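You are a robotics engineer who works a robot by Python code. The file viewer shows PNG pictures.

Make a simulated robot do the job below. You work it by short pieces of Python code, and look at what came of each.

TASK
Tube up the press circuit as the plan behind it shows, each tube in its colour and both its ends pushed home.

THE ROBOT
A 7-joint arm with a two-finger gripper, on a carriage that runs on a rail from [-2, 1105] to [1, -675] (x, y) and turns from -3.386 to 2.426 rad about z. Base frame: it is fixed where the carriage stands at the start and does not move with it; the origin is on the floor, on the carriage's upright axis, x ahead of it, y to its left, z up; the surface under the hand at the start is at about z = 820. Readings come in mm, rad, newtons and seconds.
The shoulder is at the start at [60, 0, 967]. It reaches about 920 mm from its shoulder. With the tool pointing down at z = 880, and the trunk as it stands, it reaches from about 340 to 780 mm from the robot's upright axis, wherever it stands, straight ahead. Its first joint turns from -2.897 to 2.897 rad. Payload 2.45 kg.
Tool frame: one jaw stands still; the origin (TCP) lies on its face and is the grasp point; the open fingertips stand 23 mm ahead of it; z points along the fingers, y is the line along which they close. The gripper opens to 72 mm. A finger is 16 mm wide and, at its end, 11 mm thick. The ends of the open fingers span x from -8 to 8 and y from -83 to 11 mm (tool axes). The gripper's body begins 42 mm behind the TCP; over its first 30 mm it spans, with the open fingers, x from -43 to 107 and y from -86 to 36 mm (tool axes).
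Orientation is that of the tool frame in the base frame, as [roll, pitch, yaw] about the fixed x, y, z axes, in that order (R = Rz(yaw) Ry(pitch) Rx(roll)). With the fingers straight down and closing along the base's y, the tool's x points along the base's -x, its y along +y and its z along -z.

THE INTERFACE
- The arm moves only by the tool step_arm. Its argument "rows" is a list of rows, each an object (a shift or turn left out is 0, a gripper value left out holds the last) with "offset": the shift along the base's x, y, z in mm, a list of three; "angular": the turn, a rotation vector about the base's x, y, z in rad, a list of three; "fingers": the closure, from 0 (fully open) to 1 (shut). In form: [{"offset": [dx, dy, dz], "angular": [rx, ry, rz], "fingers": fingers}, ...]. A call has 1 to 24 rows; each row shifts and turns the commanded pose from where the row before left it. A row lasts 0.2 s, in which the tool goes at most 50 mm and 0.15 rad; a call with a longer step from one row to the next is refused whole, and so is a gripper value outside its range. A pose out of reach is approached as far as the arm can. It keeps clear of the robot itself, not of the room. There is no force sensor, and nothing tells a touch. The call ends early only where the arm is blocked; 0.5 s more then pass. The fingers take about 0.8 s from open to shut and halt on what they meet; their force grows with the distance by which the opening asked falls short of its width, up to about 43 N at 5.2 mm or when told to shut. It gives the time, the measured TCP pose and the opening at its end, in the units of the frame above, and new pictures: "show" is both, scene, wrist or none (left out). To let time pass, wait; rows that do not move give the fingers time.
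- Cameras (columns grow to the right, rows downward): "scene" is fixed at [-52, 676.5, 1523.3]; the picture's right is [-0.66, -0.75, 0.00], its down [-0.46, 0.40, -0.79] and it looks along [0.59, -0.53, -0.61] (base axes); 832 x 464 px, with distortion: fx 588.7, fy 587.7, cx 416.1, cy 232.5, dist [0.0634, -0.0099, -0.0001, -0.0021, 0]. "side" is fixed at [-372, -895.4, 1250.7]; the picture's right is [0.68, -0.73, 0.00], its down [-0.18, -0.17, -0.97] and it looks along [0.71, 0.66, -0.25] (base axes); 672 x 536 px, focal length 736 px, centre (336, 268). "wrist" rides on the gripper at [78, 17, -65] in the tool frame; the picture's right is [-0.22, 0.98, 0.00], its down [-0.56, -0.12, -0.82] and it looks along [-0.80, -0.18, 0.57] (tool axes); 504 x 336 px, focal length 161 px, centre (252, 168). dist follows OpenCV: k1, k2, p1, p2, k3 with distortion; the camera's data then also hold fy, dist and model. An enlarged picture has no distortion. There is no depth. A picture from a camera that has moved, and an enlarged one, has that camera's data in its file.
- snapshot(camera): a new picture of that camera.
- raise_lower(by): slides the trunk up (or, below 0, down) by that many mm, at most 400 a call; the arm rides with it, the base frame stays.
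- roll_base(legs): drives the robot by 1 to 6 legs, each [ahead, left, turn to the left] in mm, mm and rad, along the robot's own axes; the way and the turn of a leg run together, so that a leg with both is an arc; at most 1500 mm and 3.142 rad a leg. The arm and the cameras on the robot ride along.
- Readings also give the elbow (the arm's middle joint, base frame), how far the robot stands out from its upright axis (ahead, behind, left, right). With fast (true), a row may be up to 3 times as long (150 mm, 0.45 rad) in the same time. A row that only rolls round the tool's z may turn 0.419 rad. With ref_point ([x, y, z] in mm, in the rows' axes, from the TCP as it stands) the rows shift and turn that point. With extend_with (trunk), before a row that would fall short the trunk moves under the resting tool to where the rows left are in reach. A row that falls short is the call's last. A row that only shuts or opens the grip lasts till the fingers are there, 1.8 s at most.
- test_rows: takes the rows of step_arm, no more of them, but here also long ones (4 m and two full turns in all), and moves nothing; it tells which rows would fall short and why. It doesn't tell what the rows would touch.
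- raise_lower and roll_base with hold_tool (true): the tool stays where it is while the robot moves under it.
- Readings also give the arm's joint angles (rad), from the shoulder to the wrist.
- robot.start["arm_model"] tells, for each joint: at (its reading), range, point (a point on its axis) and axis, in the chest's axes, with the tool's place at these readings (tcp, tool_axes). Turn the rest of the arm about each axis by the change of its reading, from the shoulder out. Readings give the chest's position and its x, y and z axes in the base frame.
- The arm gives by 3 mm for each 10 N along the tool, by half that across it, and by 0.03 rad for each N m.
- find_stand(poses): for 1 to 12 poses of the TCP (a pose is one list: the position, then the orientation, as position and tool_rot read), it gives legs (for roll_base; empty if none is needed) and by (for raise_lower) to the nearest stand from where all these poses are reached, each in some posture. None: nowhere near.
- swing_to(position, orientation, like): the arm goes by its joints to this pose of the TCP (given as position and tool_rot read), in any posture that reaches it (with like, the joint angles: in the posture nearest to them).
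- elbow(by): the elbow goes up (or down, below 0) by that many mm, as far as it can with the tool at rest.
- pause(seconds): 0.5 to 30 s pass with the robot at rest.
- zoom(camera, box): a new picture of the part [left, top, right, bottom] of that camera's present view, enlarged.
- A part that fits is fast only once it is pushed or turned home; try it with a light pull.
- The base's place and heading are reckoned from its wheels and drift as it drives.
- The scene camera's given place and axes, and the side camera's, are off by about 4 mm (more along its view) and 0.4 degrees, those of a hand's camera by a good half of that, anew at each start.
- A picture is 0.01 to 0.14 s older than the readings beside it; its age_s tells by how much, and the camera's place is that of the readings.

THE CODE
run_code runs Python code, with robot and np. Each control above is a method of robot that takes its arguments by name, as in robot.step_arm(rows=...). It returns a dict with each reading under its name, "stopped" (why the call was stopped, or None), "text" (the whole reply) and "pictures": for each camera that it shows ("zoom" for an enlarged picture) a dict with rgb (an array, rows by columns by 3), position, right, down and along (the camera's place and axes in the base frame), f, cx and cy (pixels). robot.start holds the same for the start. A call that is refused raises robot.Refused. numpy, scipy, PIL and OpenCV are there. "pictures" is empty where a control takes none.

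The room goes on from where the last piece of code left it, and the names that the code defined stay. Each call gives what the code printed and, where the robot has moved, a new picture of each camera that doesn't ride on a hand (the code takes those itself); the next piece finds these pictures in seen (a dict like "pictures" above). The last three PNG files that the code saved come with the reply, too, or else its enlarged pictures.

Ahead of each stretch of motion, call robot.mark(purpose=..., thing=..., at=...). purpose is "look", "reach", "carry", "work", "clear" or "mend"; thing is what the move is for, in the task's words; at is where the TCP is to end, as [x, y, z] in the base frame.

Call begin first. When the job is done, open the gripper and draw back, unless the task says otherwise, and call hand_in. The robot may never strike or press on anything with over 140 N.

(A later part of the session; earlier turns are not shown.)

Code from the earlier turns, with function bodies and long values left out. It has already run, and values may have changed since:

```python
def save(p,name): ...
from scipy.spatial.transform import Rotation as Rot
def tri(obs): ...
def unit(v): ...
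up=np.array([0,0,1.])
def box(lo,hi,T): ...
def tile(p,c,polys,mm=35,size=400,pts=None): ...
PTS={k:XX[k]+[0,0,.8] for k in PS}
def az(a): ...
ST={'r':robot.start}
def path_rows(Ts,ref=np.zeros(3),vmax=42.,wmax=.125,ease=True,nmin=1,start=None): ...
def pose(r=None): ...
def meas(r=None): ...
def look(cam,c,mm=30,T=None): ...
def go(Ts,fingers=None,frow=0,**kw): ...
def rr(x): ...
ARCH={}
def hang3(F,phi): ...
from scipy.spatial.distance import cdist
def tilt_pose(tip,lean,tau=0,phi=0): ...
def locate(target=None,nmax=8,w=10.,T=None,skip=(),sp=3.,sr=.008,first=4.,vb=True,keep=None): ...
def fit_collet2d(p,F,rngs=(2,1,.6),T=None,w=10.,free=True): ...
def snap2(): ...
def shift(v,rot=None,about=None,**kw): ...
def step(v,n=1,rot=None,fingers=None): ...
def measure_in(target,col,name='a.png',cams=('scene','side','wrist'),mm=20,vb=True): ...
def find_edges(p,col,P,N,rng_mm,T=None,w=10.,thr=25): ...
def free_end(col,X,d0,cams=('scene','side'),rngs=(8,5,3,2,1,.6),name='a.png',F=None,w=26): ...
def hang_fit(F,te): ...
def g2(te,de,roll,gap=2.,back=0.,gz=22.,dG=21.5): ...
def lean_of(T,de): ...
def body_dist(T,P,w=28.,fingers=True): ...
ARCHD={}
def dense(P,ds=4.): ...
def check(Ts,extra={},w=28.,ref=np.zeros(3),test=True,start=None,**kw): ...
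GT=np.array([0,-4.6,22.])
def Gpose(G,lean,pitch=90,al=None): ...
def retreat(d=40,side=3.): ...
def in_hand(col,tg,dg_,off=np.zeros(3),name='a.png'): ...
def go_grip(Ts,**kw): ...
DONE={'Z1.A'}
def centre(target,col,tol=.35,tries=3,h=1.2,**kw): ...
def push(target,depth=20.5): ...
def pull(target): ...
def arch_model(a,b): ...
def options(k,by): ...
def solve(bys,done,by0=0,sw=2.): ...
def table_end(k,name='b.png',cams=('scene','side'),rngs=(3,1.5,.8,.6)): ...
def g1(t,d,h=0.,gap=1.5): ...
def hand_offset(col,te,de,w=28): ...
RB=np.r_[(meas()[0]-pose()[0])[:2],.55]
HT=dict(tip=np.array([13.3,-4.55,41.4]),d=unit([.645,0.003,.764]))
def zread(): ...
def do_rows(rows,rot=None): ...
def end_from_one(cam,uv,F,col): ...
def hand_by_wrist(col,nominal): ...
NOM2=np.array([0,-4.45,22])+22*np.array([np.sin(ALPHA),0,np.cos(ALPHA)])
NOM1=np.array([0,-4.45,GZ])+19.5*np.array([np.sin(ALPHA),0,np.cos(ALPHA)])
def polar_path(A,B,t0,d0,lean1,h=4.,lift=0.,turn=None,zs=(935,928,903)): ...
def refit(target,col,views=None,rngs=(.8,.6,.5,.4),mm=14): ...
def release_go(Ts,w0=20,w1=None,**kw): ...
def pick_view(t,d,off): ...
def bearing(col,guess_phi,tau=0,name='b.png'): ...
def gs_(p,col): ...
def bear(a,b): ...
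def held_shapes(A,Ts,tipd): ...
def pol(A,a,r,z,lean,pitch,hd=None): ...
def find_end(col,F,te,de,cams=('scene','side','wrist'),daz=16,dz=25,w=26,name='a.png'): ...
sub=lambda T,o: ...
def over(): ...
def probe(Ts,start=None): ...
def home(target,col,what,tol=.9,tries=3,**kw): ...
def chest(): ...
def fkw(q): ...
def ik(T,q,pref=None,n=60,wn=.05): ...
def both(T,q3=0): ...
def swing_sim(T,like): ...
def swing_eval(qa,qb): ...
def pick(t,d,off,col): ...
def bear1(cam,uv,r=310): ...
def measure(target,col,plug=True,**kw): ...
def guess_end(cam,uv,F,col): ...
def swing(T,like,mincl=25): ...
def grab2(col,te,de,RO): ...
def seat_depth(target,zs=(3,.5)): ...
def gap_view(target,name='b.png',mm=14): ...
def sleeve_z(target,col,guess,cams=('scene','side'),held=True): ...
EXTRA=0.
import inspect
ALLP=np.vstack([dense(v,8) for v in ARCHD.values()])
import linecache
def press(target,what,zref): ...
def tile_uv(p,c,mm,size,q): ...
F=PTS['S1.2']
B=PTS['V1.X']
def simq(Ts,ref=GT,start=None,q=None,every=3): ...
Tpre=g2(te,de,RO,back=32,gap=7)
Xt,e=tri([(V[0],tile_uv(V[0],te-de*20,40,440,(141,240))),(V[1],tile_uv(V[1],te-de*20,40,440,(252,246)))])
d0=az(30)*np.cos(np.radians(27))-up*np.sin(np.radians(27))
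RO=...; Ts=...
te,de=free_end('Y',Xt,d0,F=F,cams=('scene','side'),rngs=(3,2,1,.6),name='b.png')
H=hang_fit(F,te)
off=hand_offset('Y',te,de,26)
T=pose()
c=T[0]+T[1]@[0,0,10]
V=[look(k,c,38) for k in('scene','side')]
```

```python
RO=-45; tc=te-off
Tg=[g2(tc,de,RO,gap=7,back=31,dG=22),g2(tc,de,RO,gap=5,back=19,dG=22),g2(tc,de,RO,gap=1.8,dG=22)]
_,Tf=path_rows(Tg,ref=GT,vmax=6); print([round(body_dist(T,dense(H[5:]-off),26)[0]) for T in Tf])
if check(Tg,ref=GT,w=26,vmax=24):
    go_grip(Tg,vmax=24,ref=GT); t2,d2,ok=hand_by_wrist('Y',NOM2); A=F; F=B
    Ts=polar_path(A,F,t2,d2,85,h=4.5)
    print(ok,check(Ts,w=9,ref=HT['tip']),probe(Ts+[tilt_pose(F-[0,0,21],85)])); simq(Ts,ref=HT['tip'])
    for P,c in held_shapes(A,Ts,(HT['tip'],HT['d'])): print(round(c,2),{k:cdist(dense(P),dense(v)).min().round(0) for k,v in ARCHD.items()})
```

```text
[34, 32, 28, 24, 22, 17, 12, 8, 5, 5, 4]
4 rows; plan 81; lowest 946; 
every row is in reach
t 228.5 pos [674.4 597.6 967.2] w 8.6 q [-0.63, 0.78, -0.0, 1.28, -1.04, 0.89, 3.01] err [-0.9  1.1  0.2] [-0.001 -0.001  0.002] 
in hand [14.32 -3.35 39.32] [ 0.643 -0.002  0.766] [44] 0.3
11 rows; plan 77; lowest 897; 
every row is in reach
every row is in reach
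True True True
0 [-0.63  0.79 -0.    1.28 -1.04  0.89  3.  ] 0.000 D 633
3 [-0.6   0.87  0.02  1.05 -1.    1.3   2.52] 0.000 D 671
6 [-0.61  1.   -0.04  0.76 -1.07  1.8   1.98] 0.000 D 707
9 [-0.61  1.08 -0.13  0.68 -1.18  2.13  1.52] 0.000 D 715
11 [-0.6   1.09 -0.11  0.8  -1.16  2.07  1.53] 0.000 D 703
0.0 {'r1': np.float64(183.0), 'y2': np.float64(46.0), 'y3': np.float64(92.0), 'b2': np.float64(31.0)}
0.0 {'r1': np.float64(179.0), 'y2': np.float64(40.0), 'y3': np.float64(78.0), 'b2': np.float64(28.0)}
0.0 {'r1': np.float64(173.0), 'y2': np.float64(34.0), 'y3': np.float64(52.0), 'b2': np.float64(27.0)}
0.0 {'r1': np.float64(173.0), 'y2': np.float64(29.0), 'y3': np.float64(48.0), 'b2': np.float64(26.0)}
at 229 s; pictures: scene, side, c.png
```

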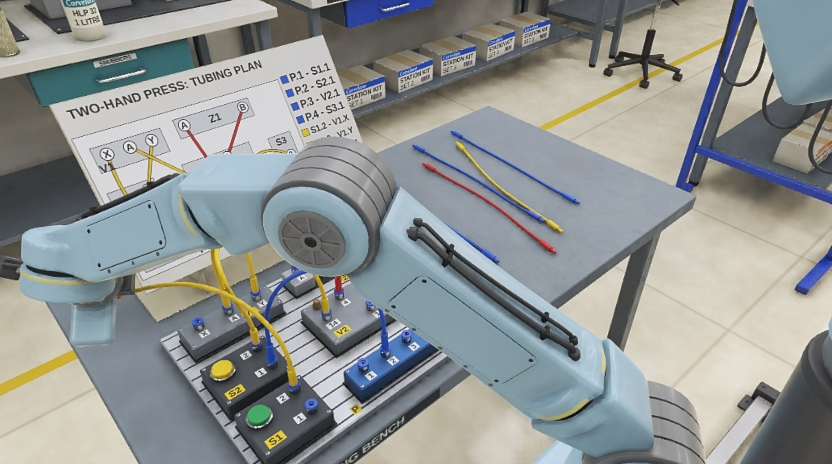

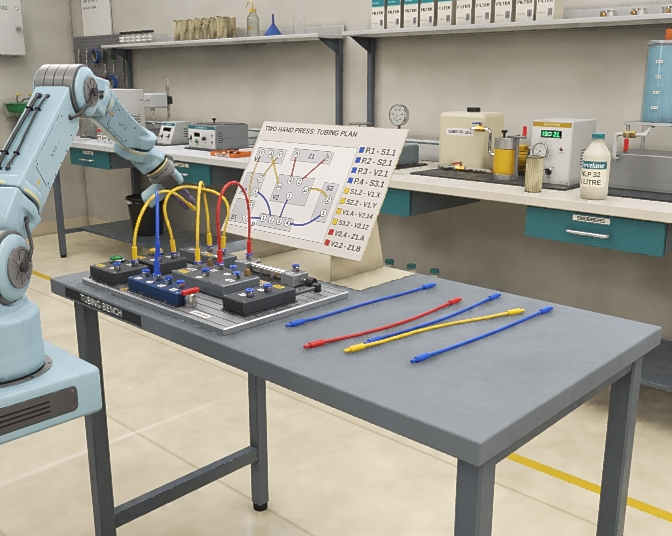

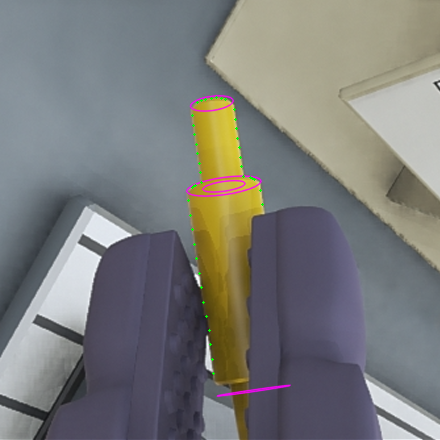

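```python
def arm_clear(q,extra=[]):
    p,R,P,A_=fkw(q); S=np.vstack([np.linspace(P[1],P[3],12),np.linspace(P[3],P[5],16)]); O=np.vstack([ALLP]+[dense(x,8) for x in extra]); return cdist(S,O).min()
def simq(Ts,ref=GT,start=None,q=None,every=3,extra=[]):
    _,Tk=path_rows(Ts,ref=ref,start=start); q=np.array(ST['r']['joint angles'] if q is None else q)
    for i,T in enumerate(Tk):
        q,e=ik(T,q)
        if i%every==0 or i==len(Tk)-1: print(i,q.round(2),'%.3f'%e,'D %.0f'%np.linalg.norm(fkw(q)[2][5]-fkw(q)[2][1]),'arm axis to tubes %.0f'%arm_clear(q,extra))
    return q
Ts=polar_path(A,F,t2,d2,95,h=4.5); q=simq(Ts,ref=HT['tip'],extra=[ARCH['y1']])
if check(Ts,w=9,ref=HT['tip']) and probe(Ts+[tilt_pose(F-[0,0,21],95)]) and arm_clear(q,[ARCH['y1']])>65:
    robot.mark(purpose='carry',thing='yellow tube, second end, to V1.X',at=Ts[-1][0].round(0).tolist())
    go(Ts,ref=HT['tip']); t2,d2=measure('V1.X','Y')
```

```text
0 [-0.63  0.79 -0.    1.28 -1.04  0.89  3.  ] 0.000 D 633 arm axis to tubes 161
3 [-0.61  0.86  0.02  1.07 -1.02  1.29  2.52] 0.000 D 669 arm axis to tubes 170
6 [-0.62  0.98 -0.04  0.83 -1.08  1.72  1.98] 0.000 D 700 arm axis to tubes 160
9 [-0.62  1.01 -0.09  0.83 -1.16  1.94  1.57] 0.000 D 700 arm axis to tubes 141
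11 [-0.61  1.01 -0.06  0.96 -1.15  1.86  1.58] 0.000 D 684 arm axis to tubes 121
11 rows; plan 77; lowest 897; 
every row is in reach
every row is in reach
t 231.6 pos [636.9 520.6 919.7] w 8.6 q [-0.62, 1.01, -0.09, 0.97, -1.13, 1.85, 1.58] err [-1.6 -1.7  0.5] [ 0.    -0.003 -0.004] 
locate: shift [-0.46  0.29 -0.45] turn [-0.0009 -0.0021 -0.0026] sd [0.08 0.27 0.12] | V1.X:1.1 S2.2:0.3 S2.1:1.8 S1.2:0.5 V2.14:1.3 S1.1:0.7 | out ['V1.A', 'P.1']
tip - V1.X: [-0.49 -1.02  4.19] dir [-0.008 -0.09  -0.996] {'n': [2, 13, 32], 'rms': 0.41, 'sd': [0.04, 0.12, 0.07, 0.01, 0.0]} 
  in hand [13.27 -3.54 40.04] [ 0.573 -0.02   0.82 ] change [-0.08 -1.27  0.12]
at 232 s; pictures: scene, side, a.png
```

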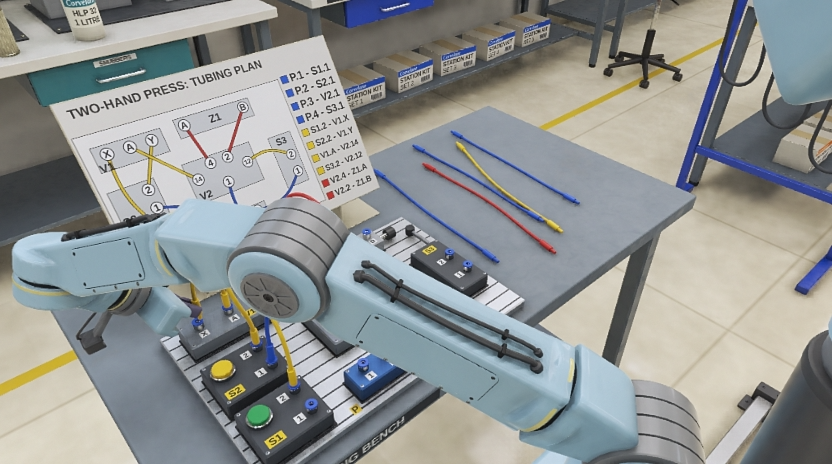

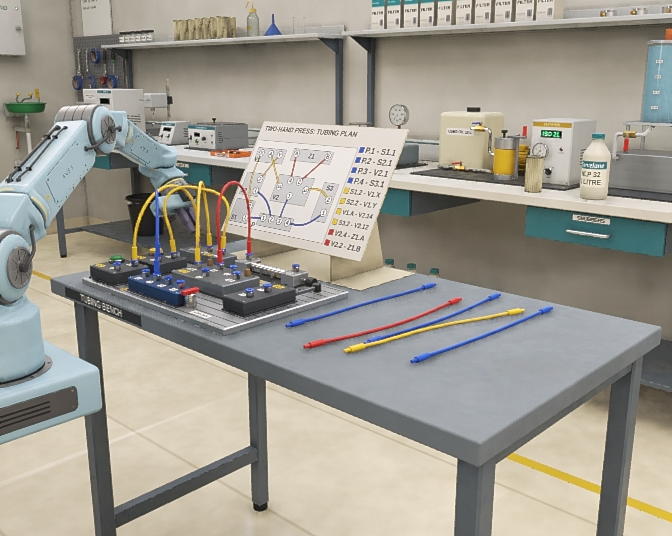

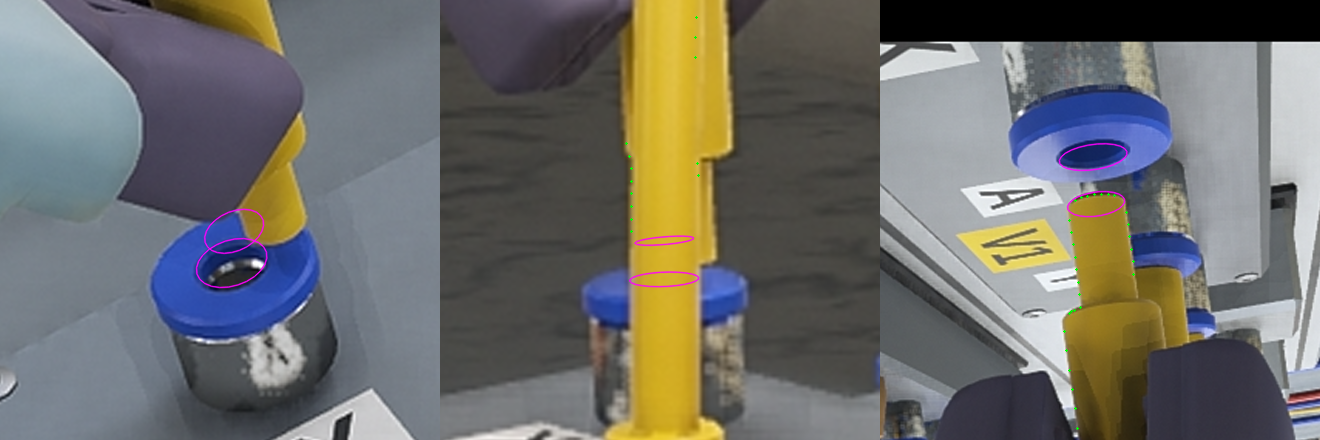

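```python
HT.update(tip=np.array([11.9,-4.2,43.2]),d=unit([.643,0,.766]))
_look=look; SKIP={'side'}
def look(cam,*a,**k): return None if cam in SKIP else _look(cam,*a,**k)
try: t2,d2=measure('V1.X','Y')
except Exception as e: print('ERR',e)
```

```text
locate: shift [-0.47  0.31 -0.44] turn [-0.0009 -0.0022 -0.0025] sd [0.07 0.27 0.12] | V1.X:1.1 S2.2:0.3 S2.1:1.7 S1.2:0.4 V2.14:1.3 S1.1:0.8 | out ['V1.A', 'P.1']
tip - V1.X: [-0.96 -5.01  2.64] dir [ 0.01   0.004 -1.   ] {'n': [35, 30], 'rms': 0.28, 'sd': [0.04, 0.03, 0.03, 0.0, 0.0]} 
  in hand [11.24 -4.35 43.78] [0.646 0.006 0.763] change [-0.08 -0.89 -0.02]
at 232 s; pictures: a.png
```

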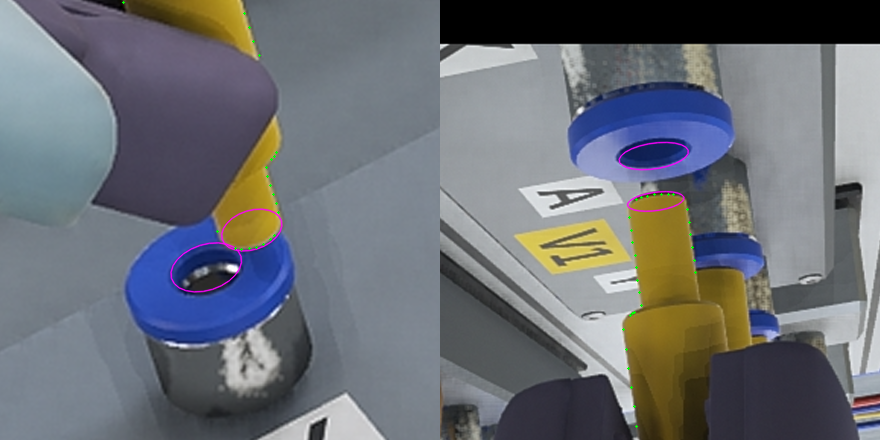

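```python
LATC=1.8
def press(target,what,zref):
    u=unit(pose()[1][:,2]*[1,1,0])*LATC
    r=do_rows([dict(offset=((u-up*(16+EXTRA))*f).round(3).tolist()) for f in(.4,.35,.25)]+[dict()]); z1=zread(); got=zref-z1; print('depth by readings %.1f, push lag %.1f'%(got,z1-pose()[0][2]-ST['base'])); im=gap_view(target)
    if r['stopped'] or got<8.8: print('NOT HOME'); return False
    robot.mark(purpose='work',thing='light pull on %s in %s'%(what,target),at=meas()[0].round(0).tolist())
    do_rows([dict(offset=(-u+up*(8.8+EXTRA)).round(3).tolist()),dict(offset=[0,0,5.])]); z2=zread(); im2=gap_view(target,None); save(np.vstack([im,im2]) if im.shape==im2.shape else im2,'b.png')
    held=z2-z1<1.7; print('under the pull: rose %.1f, lag %.1f'%(z2-z1,pose()[0][2]+ST['base']-z2),'HOLDS' if held else 'FREE?'); ST['z1']=z1
    if held: DONE.add(target)
    return held
ok=home('V1.X','Y','the yellow tube end'); print(ok)
```

```text
t 232.3 pos [638.8 526.3 919.4] w 8.6 q [-0.62, 1.02, -0.09, 0.94, -1.13, 1.86, 1.57] err [-0.6 -0.6  1.5] [ 0.    -0.003  0.002] 
locate: shift [0.   0.76 0.14] turn [-0.0024 -0.0031  0.0033] sd [0.07 0.36 0.17] | V1.X:0.2 S2.2:0.8 S2.1:0.6 S1.2:0.1 S1.1:0.2 | out ['V1.A', 'V2.14', 'P.1']
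tip - V1.X: [0.62 0.55 2.06] dir [ 0.009  0.007 -1.   ] {'n': [32, 31], 'rms': 0.39, 'sd': [0.05, 0.03, 0.04, 0.0, 0.0]} 
  in hand [11.61 -4.22 43.27] [0.65  0.005 0.76 ] change [0.08 0.63 0.15]
base 1.03
t 232.9 pos [637.5 526.3 913.6] w 8.6 q [-0.62, 1.02, -0.09, 0.95, -1.13, 1.85, 1.58] err [-1.5 -0.3  2.3] [-0.002 -0.004  0.002] 
seated: by readings 2.5, by picture 2.7 (n 33, side 0.01)
t 233.7 pos [638.6 526.8 905. ] w 8.6 q [-0.62, 1.03, -0.08, 0.97, -1.12, 1.82, 1.62] err [-0.6  2.   9.7] [-0.006 -0.014  0.009] 
depth by readings 12.2, push lag 8.3
t 234.4 pos [639.1 526.4 905.3] w 8.7 q [-0.62, 1.03, -0.08, 0.97, -1.11, 1.82, 1.61] err [ 0.1 -0.2 -3.8] [ 0.005 -0.002  0.004] 
under the pull: rose 1.1, lag 4.4 HOLDS
True
at 234 s; pictures: scene, side, a.png, b.png
```

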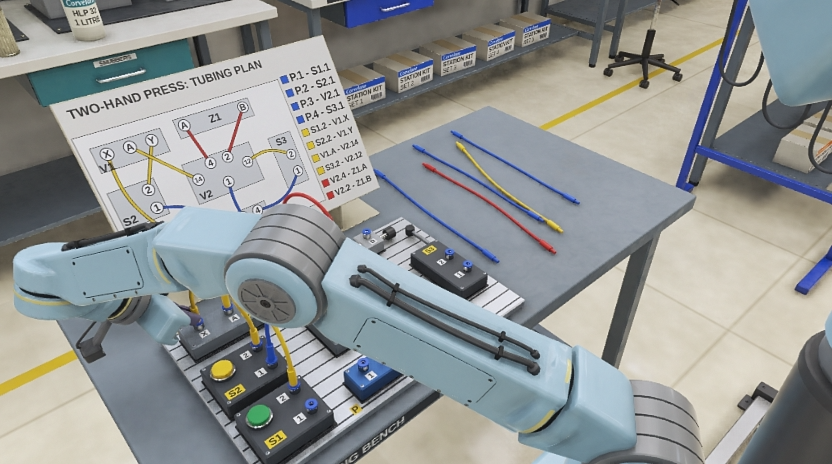

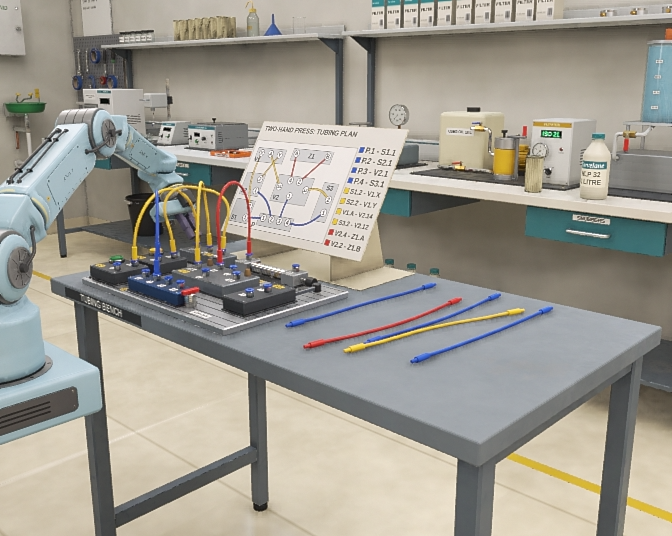

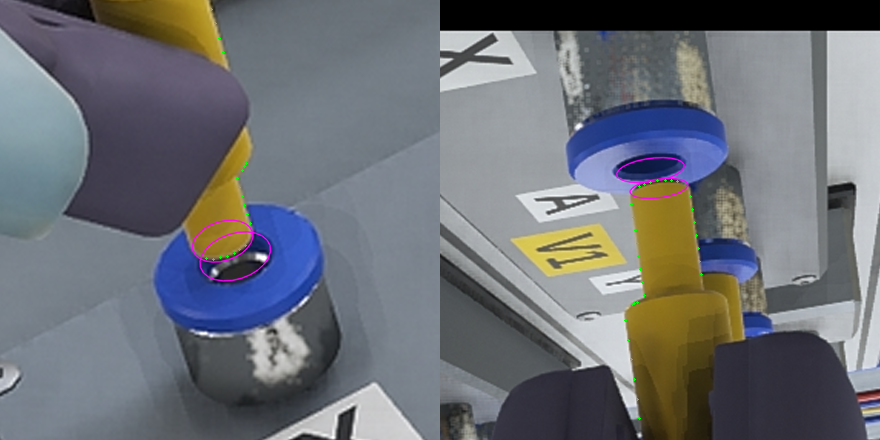

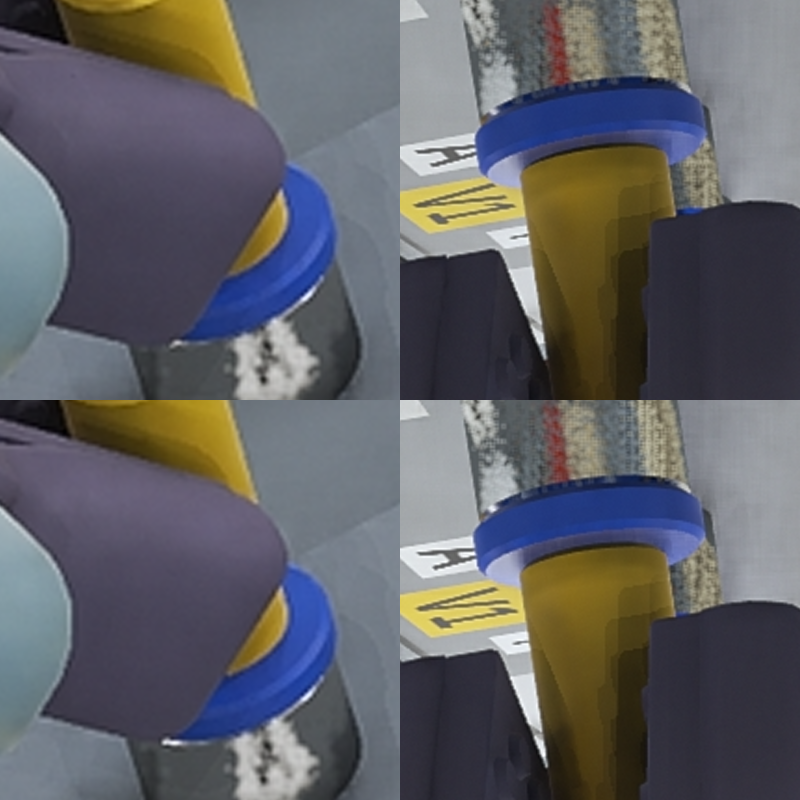

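```python
SKIP=set(); ST.pop('est',None); ARCHD['y1']=ARCH['y1']; ALLP=np.vstack([dense(v,8) for v in ARCHD.values()])
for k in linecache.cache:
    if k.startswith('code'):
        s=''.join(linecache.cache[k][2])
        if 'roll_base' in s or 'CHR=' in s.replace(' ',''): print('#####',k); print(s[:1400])
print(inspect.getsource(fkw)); print(ST['r'].keys())
t,d=table_end('B1n')
Ts=[retreat(14,3),retreat(45,5),Gpose([612,565,1020],108,72),Gpose([545,490,1105],145,40),Gpose([505,350,1105],172,18)]
ok=check(Ts,ref=GT,w=20); q=simq(Ts)
```

```text
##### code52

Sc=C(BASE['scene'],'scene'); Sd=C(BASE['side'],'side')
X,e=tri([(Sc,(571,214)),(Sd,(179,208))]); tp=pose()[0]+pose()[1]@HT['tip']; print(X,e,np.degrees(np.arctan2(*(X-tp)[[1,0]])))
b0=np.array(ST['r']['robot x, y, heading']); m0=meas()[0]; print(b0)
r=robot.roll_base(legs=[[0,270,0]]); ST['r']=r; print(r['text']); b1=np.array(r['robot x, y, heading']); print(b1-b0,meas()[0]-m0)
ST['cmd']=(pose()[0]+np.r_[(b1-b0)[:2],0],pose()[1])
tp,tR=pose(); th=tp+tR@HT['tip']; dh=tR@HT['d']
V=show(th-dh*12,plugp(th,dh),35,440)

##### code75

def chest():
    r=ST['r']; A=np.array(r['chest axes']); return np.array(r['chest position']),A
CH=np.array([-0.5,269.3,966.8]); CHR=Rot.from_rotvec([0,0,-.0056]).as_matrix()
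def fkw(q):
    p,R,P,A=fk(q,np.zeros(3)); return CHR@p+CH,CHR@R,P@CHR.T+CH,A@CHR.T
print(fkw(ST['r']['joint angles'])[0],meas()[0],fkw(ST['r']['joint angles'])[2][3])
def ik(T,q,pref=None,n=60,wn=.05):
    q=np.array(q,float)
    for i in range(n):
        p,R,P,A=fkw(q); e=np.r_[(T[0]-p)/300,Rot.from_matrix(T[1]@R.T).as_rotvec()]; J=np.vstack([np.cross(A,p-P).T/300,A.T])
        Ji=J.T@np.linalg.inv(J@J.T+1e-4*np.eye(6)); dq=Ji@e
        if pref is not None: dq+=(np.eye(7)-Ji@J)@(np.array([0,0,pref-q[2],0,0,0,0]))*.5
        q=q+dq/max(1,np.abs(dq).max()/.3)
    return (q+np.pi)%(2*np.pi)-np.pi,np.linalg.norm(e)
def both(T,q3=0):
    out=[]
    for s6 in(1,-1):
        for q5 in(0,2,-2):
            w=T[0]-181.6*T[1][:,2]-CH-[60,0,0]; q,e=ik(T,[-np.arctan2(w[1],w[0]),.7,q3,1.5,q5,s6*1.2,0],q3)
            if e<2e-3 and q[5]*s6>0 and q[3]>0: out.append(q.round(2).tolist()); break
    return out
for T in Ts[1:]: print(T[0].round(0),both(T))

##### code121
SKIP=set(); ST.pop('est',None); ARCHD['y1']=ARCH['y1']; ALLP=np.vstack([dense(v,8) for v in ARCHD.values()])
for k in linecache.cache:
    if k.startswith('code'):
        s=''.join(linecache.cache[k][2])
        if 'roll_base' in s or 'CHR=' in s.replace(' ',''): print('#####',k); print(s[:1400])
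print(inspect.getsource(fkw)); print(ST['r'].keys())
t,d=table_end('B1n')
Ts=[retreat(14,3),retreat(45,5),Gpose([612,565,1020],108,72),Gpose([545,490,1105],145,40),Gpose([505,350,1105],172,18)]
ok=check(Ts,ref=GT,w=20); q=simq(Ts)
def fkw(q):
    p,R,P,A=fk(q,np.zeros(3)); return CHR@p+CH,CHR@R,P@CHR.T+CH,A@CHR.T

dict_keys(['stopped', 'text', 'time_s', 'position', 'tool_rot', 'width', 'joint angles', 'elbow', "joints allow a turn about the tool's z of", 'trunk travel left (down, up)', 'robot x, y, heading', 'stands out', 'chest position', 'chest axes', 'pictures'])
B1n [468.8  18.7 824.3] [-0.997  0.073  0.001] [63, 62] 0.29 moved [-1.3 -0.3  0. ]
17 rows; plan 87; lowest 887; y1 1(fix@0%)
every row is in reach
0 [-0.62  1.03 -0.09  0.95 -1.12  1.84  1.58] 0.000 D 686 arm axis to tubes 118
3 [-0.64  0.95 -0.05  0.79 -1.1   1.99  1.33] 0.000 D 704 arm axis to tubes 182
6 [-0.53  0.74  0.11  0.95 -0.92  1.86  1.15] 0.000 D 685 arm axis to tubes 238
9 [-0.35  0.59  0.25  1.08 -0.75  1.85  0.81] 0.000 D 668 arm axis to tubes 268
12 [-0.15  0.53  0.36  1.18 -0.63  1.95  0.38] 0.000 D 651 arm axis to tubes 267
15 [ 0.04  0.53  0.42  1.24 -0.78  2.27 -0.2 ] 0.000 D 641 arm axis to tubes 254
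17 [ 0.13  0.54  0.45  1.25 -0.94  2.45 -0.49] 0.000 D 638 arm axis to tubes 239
at 234 s; pictures: scene, side, b.png
```

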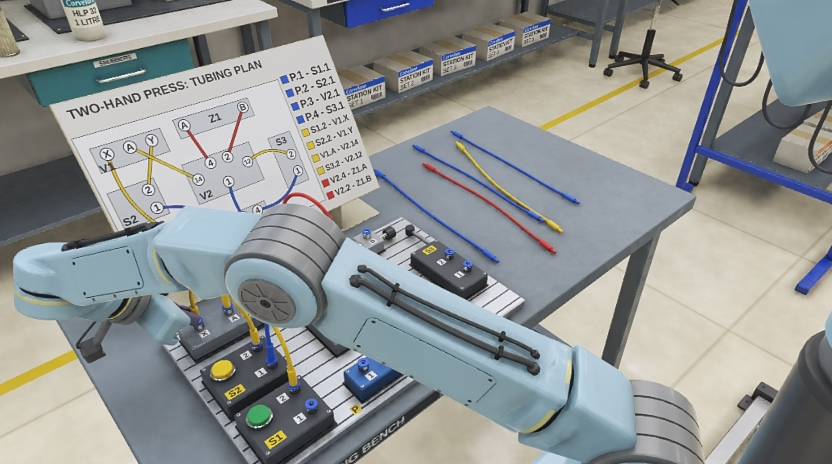

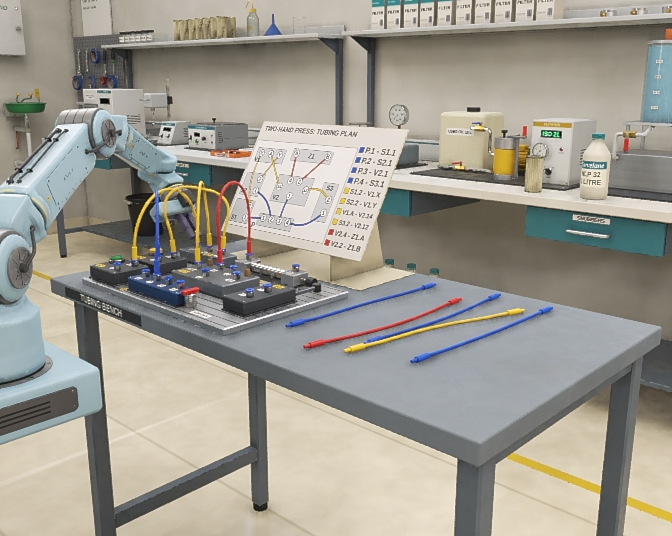

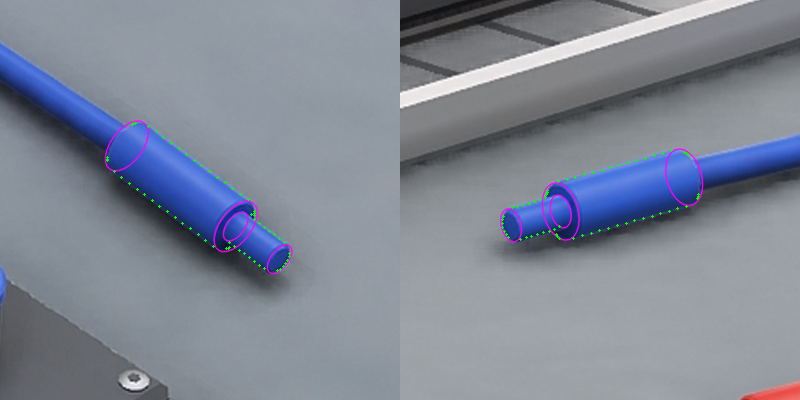

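```python
robot.mark(purpose='clear',thing='yellow tube in V1.X',at=Ts[-1][0].round(0).tolist())
r=release_go(Ts,20,ref=GT)
if not r['stopped']:
    robot.mark(purpose='reach',thing='blue tube on the bench',at=g1(t,d)[0].round(0).tolist())
    b0=np.array(ST['r']['robot x, y, heading']); m0=meas(); print(b0)
    r=robot.roll_base(legs=[[0,-275,0]]); ST['r']=r; print(r['stopped']); b1=np.array(r['robot x, y, heading']); print(b1,b1-b0,meas()[0]-m0[0],r['chest position'],r['chest axes'])
    Rz=Rot.from_rotvec([0,0,b1[2]-b0[2]]).as_matrix(); p,R=pose(); ST['cmd']=(np.r_[b1[:2],0]+Rz@(p-np.r_[b0[:2],0]),Rz@R); print(meas()[0]-pose()[0])
    CH=np.array([b1[0],b1[1],966.8]); CHR=Rot.from_rotvec([0,0,b1[2]]).as_matrix(); print(fkw(r['joint angles'])[0],meas()[0])
    T=pose(); c=T[0]+T[1]@[0,0,5]; V=[look(k,c,38) for k in('scene','side')]
    save(np.hstack([tile(p,c,box((-7.7,.9,-31),(7.7,3,23),T),38,500) for p in V if p is not None]),'a.png')
```

```text
t 238.7 pos [ 514.2  353.4 1123.1] w 19.4 q [0.16, 0.54, 0.49, 1.27, -0.93, 2.43, -0.46] err [-3.   0.5 -0.6] [ 0.    -0.001 -0.001] 
[ -2.4   265.8    -0.002]
None
[  2.1   -10.2    -0.002] [   4.5 -276.     0. ] [  -0.5 -280.8    0.9] [-0.3, -11.1, 967.1] [[1.0, -0.004, 0.0], [0.004, 1.0, 0.0001], [0.0, -0.0001, 1.0]]
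[-7.98496304 -4.33272196  0.34294188]
[ 516.06009198   75.68626707 1122.54137205] [ 513.7   72.6 1124. ]
at 241 s; pictures: scene, side, a.png
```

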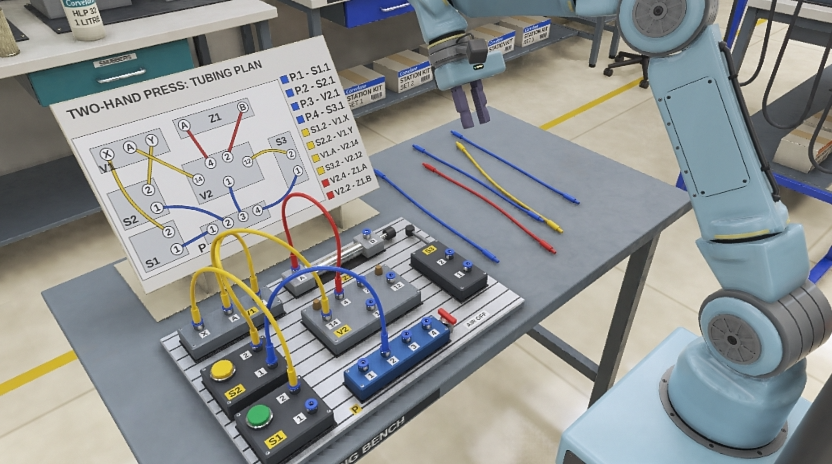

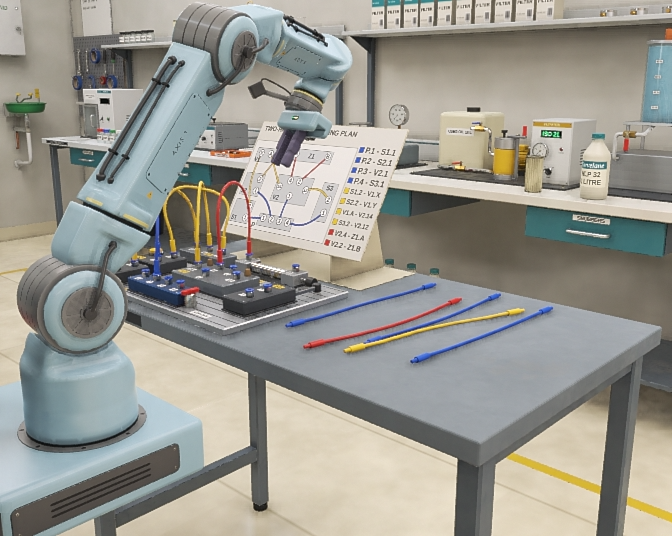

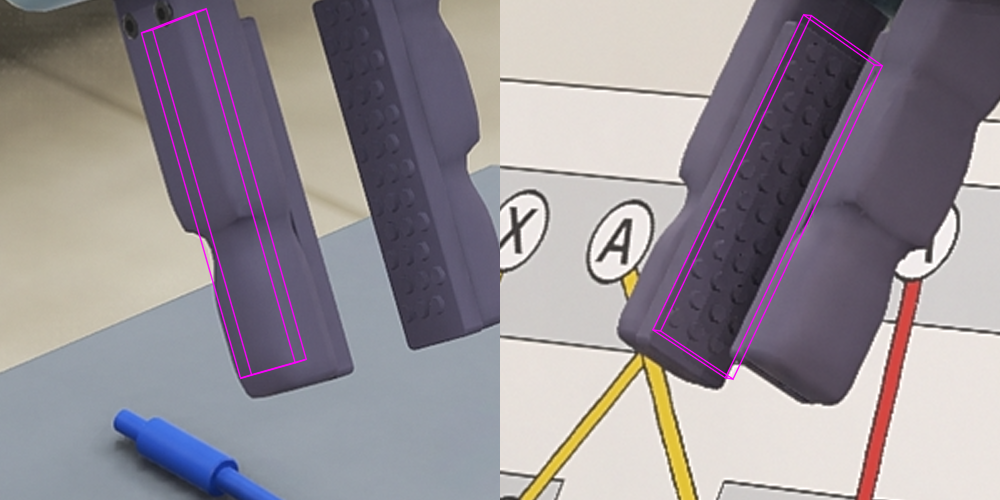

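```python
pw=robot.snapshot(camera='wrist')['pictures']['wrist']; pm,Rm=meas(); p2=pw['position']-Rm@[78,17,-65]; print(pm,p2,Rot.from_matrix(Rm@pose()[1].T).as_rotvec().round(4))
ST['cmd']=((pm+p2)/2-[-1.8,-.1,0.],pose()[1])
T=pose(); c=T[0]+T[1]@[0,0,5]; V=[look(k,c,38) for k in('scene','side')]
save(np.hstack([tile(p,c,box((-7.7,.9,-31),(7.7,3,23),T),38,500) for p in V if p is not None]),'a.png')
try:
    Te=locate('S3.1',w=20,first=6.); print(Te[0]-T[0])
except Exception as e: print('ERR',e)
```

```text
[ 513.7   72.6 1124. ] [ 514.19868945   72.17202726 1123.58224307] [-0.0014 -0.0003  0.0019]
locate: shift [-0.12  0.54 -1.01] turn [-0.0043  0.0001  0.0033] sd [0.41 0.49 0.42] | S3.1:0.3 S3.2:0.1 V2.12:0.1 P.4:0.4 Z1.B:0.1 V2.2:0.2 V2.1:0.3 V2.4:0.3 | out []
[-0.11715486  0.54354822 -1.00723179]
at 241 s; pictures: a.png
```

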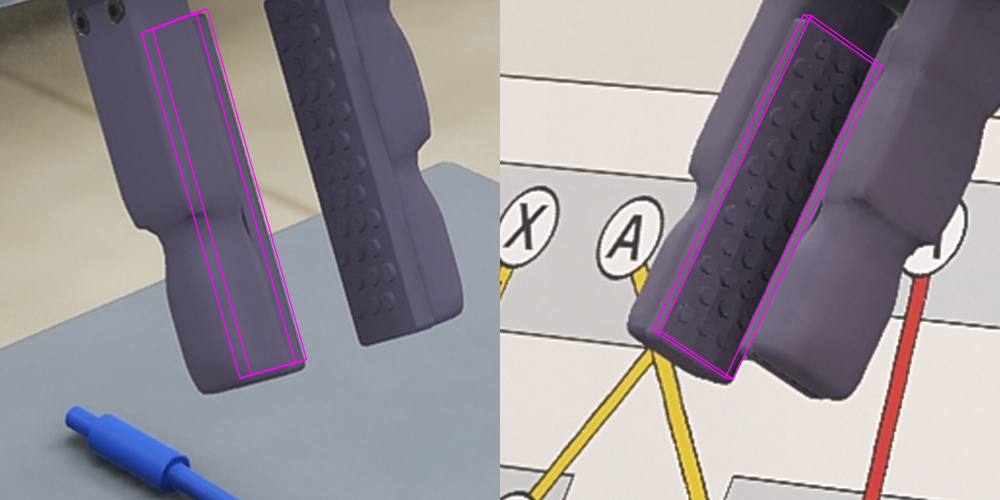

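```python
T=pose(); ST['cmd']=(T[0]+[-.1,.4,-.7],Rot.from_rotvec([-.0025,0,.0025]).as_matrix()@T[1]); ST.pop('est',None); RB=np.array([-1.5,-.4,.7])
CH=np.array([0.,-11.1,967.]); CHR=Rot.from_rotvec([0,0,-.004]).as_matrix()
Ts=[g1(t,d,90,3),g1(t,d,25,2.5)]
if check(Ts,ref=GT,w=20):
    go(Ts,ref=GT); t,d=table_end('B1n',None); off=hand_offset('B',t,d,20); pick_view(t,d,off)
```

```text
8 rows; plan 87; lowest 865; 
every row is in reach
t 243.5 pos [507.5  23.9 866.6] w 19.4 q [0.2, 0.92, 0.41, 1.51, -0.76, 1.98, -0.33] err [-0.8  0.5  0.9] [ 0.001 -0.003 -0.001] 
B1n [468.7  18.7 824.3] [-0.997  0.073  0.001] [63, 62] 0.29 moved [-0.  0. -0.]
hand offset [0.57 0.67 0.09] [42] 0.27
at 244 s; pictures: scene, side, a.png
```

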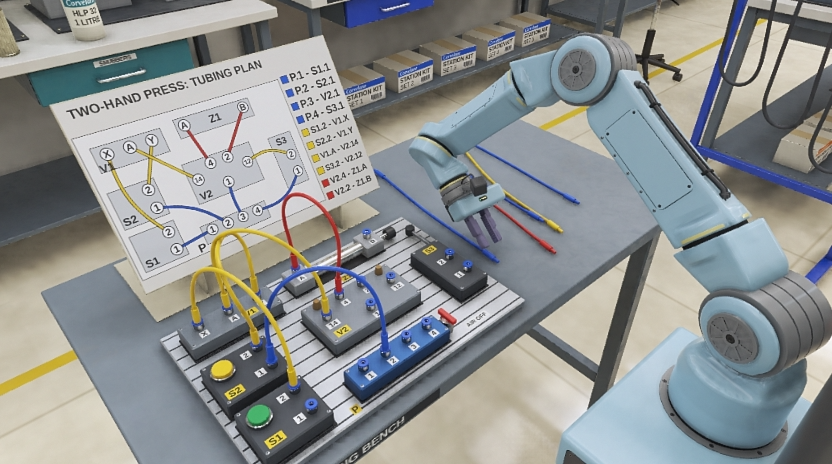

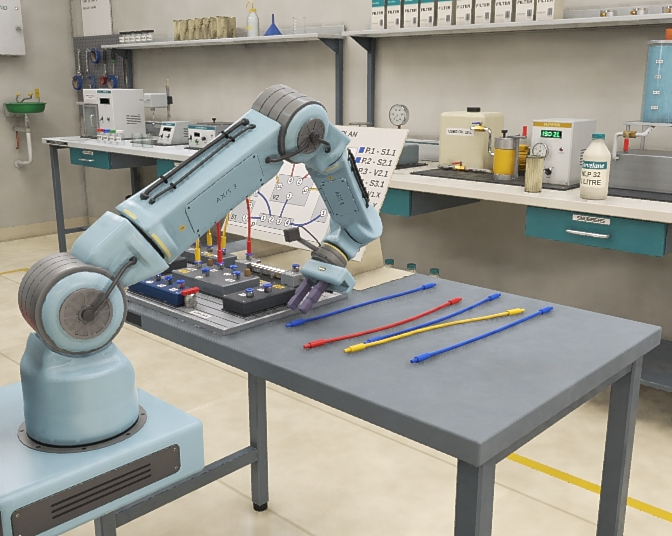

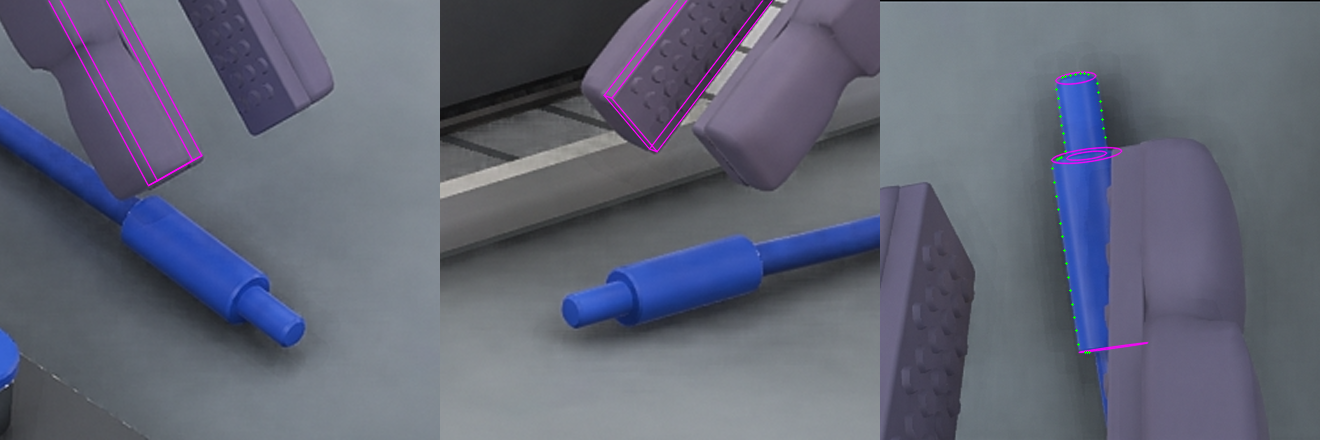

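```python
F=PTS['P.1']
for lean in(150,160,170,180):
    T=tilt_pose(F-11*up,lean); print(lean,{k:(round(body_dist(T,dense(v),20)[0]),body_dist(T,dense(v),20)[1]) for k,v in ARCHD.items() if k in('b2','y1')},[round(body_dist(T,dense(hang3(F,ph)[6:]),9)[0]) for ph in(80,90,100,110)])
for ph in(70,80,90,100,110): print(ph,{k:cdist(dense(hang3(F,ph)),dense(v)).min().round(0) for k,v in ARCHD.items() if k in('b2','y1')})
Tl=[tilt_pose([478,17,880],176,77,-4),tilt_pose([482,-15,1005],180,62,3),tilt_pose([470,-70,1095],190,54,62),tilt_pose([465,-65,1115],192,44,104),tilt_pose([450,60,1115],182,20,100),tilt_pose([395,250,1050],172,8,98)]
T0=g1(t,d,0,1.4); HT.update(tip=NOM1.copy(),d=unit([.643,0,.766]))
check(Tl,w=9,ref=HT['tip'],start=T0,test=False); q=simq(Tl,ref=HT['tip'],start=T0,every=2)
Tn=[tilt_pose(F+[-28,-8,60],168,3,98),tilt_pose(F+[-4,-1,24],168),tilt_pose(F+[0,0,5.5],168)]
check(Tn,w=9,ref=HT['tip'],start=Tl[-1],test=False); q=simq(Tn,ref=HT['tip'],start=Tl[-1],q=q)
```

```text
150 {'b2': (17, 'mov'), 'y1': (63, 'body')} [5, 0, -3, -6]
160 {'b2': (12, 'mov'), 'y1': (70, 'body')} [10, 5, 0, -3]
170 {'b2': (9, 'mov'), 'y1': (77, 'fix')} [15, 10, 5, 0]
180 {'b2': (8, 'mov'), 'y1': (78, 'fix')} [19, 15, 10, 5]
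70 {'b2': np.float64(40.0), 'y1': np.float64(27.0)}
80 {'b2': np.float64(40.0), 'y1': np.float64(43.0)}
90 {'b2': np.float64(40.0), 'y1': np.float64(57.0)}
100 {'b2': np.float64(40.0), 'y1': np.float64(70.0)}
110 {'b2': np.float64(40.0), 'y1': np.float64(81.0)}
26 rows; plan 77; lowest 840; 
0 [ 0.19  0.97  0.4   1.51 -0.75  1.92 -0.31] 0.000 D 588 arm axis to tubes 315
2 [ 0.21  0.8   0.42  1.57 -0.71  1.81 -0.25] 0.000 D 573 arm axis to tubes 307
4 [ 0.25  0.61  0.45  1.6  -0.74  1.81 -0.3 ] 0.000 D 567 arm axis to tubes 324
6 [ 0.27  0.44  0.46  1.6  -0.82  1.82 -0.39] 0.000 D 568 arm axis to tubes 358
8 [ 0.26  0.32  0.46  1.66 -0.93  1.72 -0.4 ] 0.000 D 552 arm axis to tubes 367
10 [ 0.25  0.2   0.46  1.78 -1.02  1.57 -0.35] 0.000 D 524 arm axis to tubes 373
12 [ 0.25  0.08  0.47  1.92 -1.11  1.36 -0.25] 0.000 D 486 arm axis to tubes 377
14 [ 0.27 -0.05  0.47  2.08 -1.13  1.05 -0.07] 0.000 D 443 arm axis to tubes 398
16 [ 0.3  -0.18  0.42  2.22 -1.16  0.69  0.19] 0.000 D 399 arm axis to tubes 411
18 [ 0.29 -0.25  0.41  2.29 -1.12  0.51  0.42] 0.000 D 379 arm axis to tubes 416
20 [ 0.19 -0.23  0.54  2.2  -0.96  0.7   0.52] 0.000 D 406 arm axis to tubes 381
22 [ 0.17 -0.16  0.78  2.13 -1.01  0.89  0.8 ] 0.000 D 426 arm axis to tubes 341
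24 [ 0.13  0.02  1.05  2.09 -1.25  1.14  1.17] 0.000 D 437 arm axis to tubes 298
26 [-0.02  0.19  1.11  2.06 -1.43  1.35  1.37] 0.000 D 446 arm axis to tubes 279
7 rows; plan 333; lowest 898; b2 18(mov@85%)
0 [-0.02  0.19  1.11  2.06 -1.43  1.35  1.37] 0.000 D 446 arm axis to tubes 279
3 [-0.35  0.47  1.01  1.97 -1.67  1.57  1.6 ] 0.000 D 472 arm axis to tubes 236
6 [-0.45  0.71  0.92  1.94 -1.85  1.51  1.86] 0.000 D 480 arm axis to tubes 171
7 [-0.45  0.74  0.91  1.95 -1.88  1.5   1.9 ] 0.000 D 478 arm axis to tubes 162
at 244 s; pictures: none, as the robot has not moved
```

```python
t2,d2,ok=pick(t,d,off,'B')
Ts=[tilt_pose([478,17,880],176,77,-4),tilt_pose([485,-15,1005],179,62,3),tilt_pose([482,-70,1095],186,54,60),tilt_pose([480,-60,1115],186,43,97),tilt_pose([455,65,1115],180,19,93),tilt_pose([395,255,1045],175,8,91)]
if ok and check(Ts,w=9,ref=HT['tip'],vmax=46,wmax=.135):
    robot.mark(purpose='carry',thing='blue tube, first end, to P.1',at=tilt_pose(F,175)[0].round(0).tolist())
    go(Ts,ref=HT['tip'],vmax=46,wmax=.135)
```

```text
t 245.1 pos [506.1  21.4 840.8] w 8.7 q [0.2, 0.96, 0.39, 1.52, -0.74, 1.92, -0.3] err [-1.5 -0.3  0.4] [ 0.002 -0.002  0.001] 
in hand [12.15 -4.63 40.03] [0.643 0.001 0.766] [37] 0.35
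24 rows; plan 78; lowest 840; 
every row is in reach
t 250.4 pos [ 374.9  267.5 1081.5] w 8.7 q [-0.19, 0.15, 0.9, 2.07, -1.34, 1.23, 1.33] err [-4.   1.1 -0.7] [-0.003 -0.002  0.001]
at 250 s; pictures: scene, side, c.png
```

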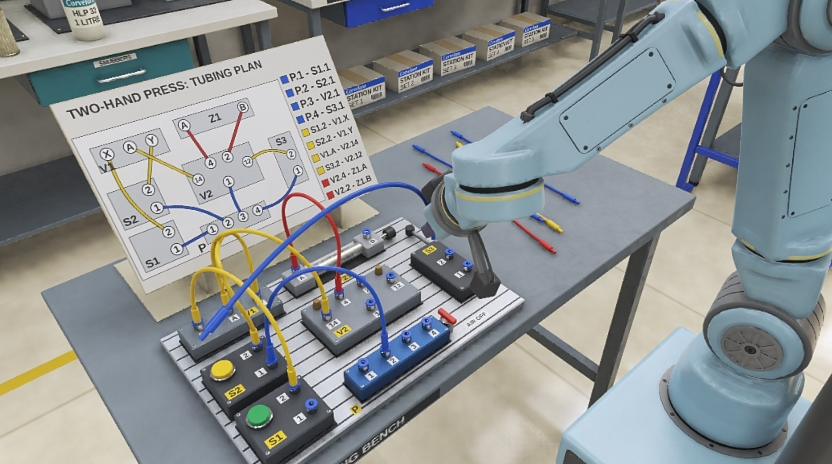

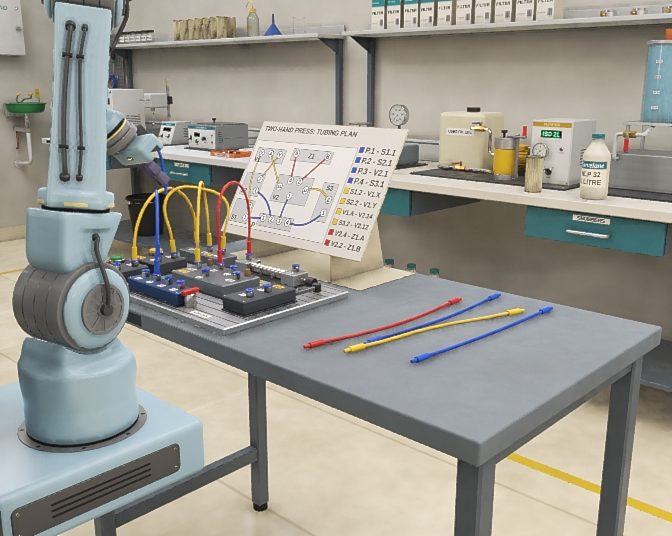

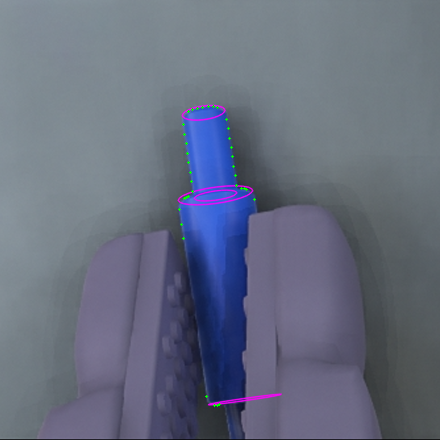

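```python
bear1('scene',(201,341),312)
Tn=[tilt_pose(F+[-30,-14,68],175,3,91),tilt_pose(F+[-5,-1,25],175),tilt_pose(F+[0,0,6],175)]
if check(Tn,w=9,ref=HT['tip'],vmax=38) and probe(Tn+[tilt_pose(F-[0,0,21],175)]): print('ready')
```

```text
end [ 405.  567. 1065.] bearing 88
end [528. 537. 942.] bearing 65
7 rows; plan 335; lowest 898; b2 18(mov@85%)
every row is in reach
every row is in reach
ready
at 250 s; pictures: scene, side
```

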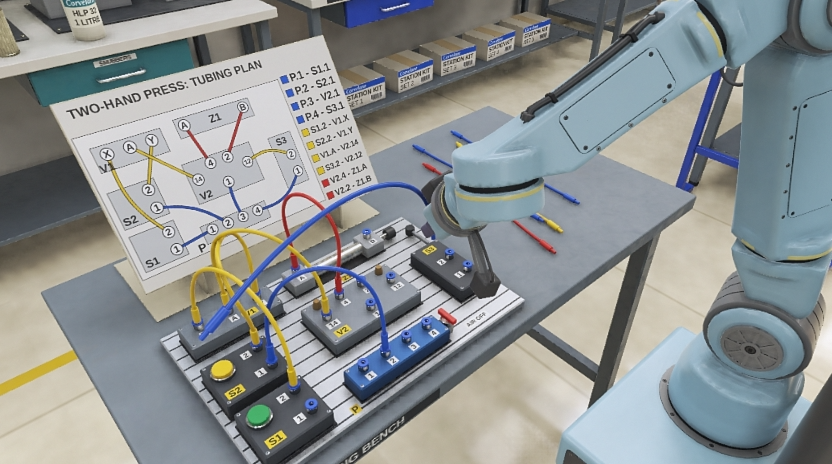

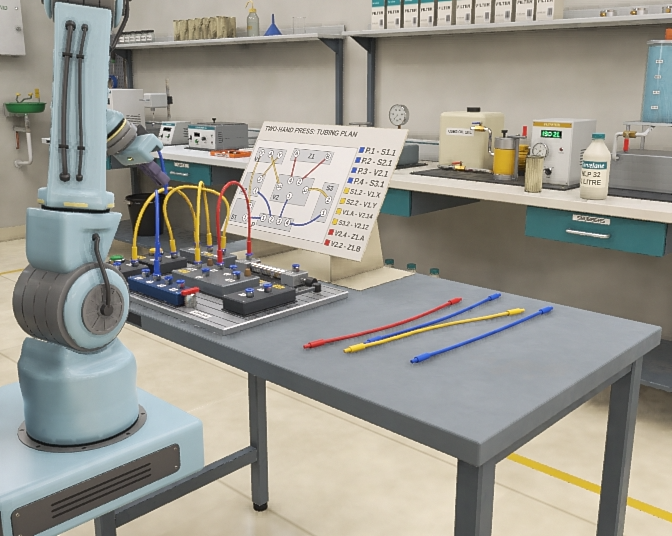

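```python
go(Tn,ref=HT['tip'],vmax=38); t2,d2=measure('P.1','B',rngs=(1.8,1.2,.8,.6))
```

```text
t 252.3 pos [392.  377.8 919. ] w 8.7 q [-0.5, 0.66, 0.79, 2.0, -1.83, 1.29, 1.92] err [-0.8  1.  -0.9] [ 0.001 -0.003  0.004] 
locate: shift [-0.48  1.11 -0.66] turn [ 0.0023 -0.0033  0.0049] sd [0.05 0.06 0.06] | P.1:2.4 S1.1:1.9 P.2:0.7 S1.2:3.0 P.3:1.5 P.4:4.5 S2.1:0.9 V2.1:0.3 | out []
tip - P.1: [-0.84  1.4   5.65] dir [-0.009 -0.001 -1.   ] {'n': [0, 38, 32], 'rms': 0.52, 'sd': [0.08, 0.1, 0.04, 0.01, 0.01]} 
  in hand [12.39 -4.56 39.48] [ 0.652 -0.004  0.758] change [-0.52  0.12  0.27]
at 253 s; pictures: scene, side, a.png
```

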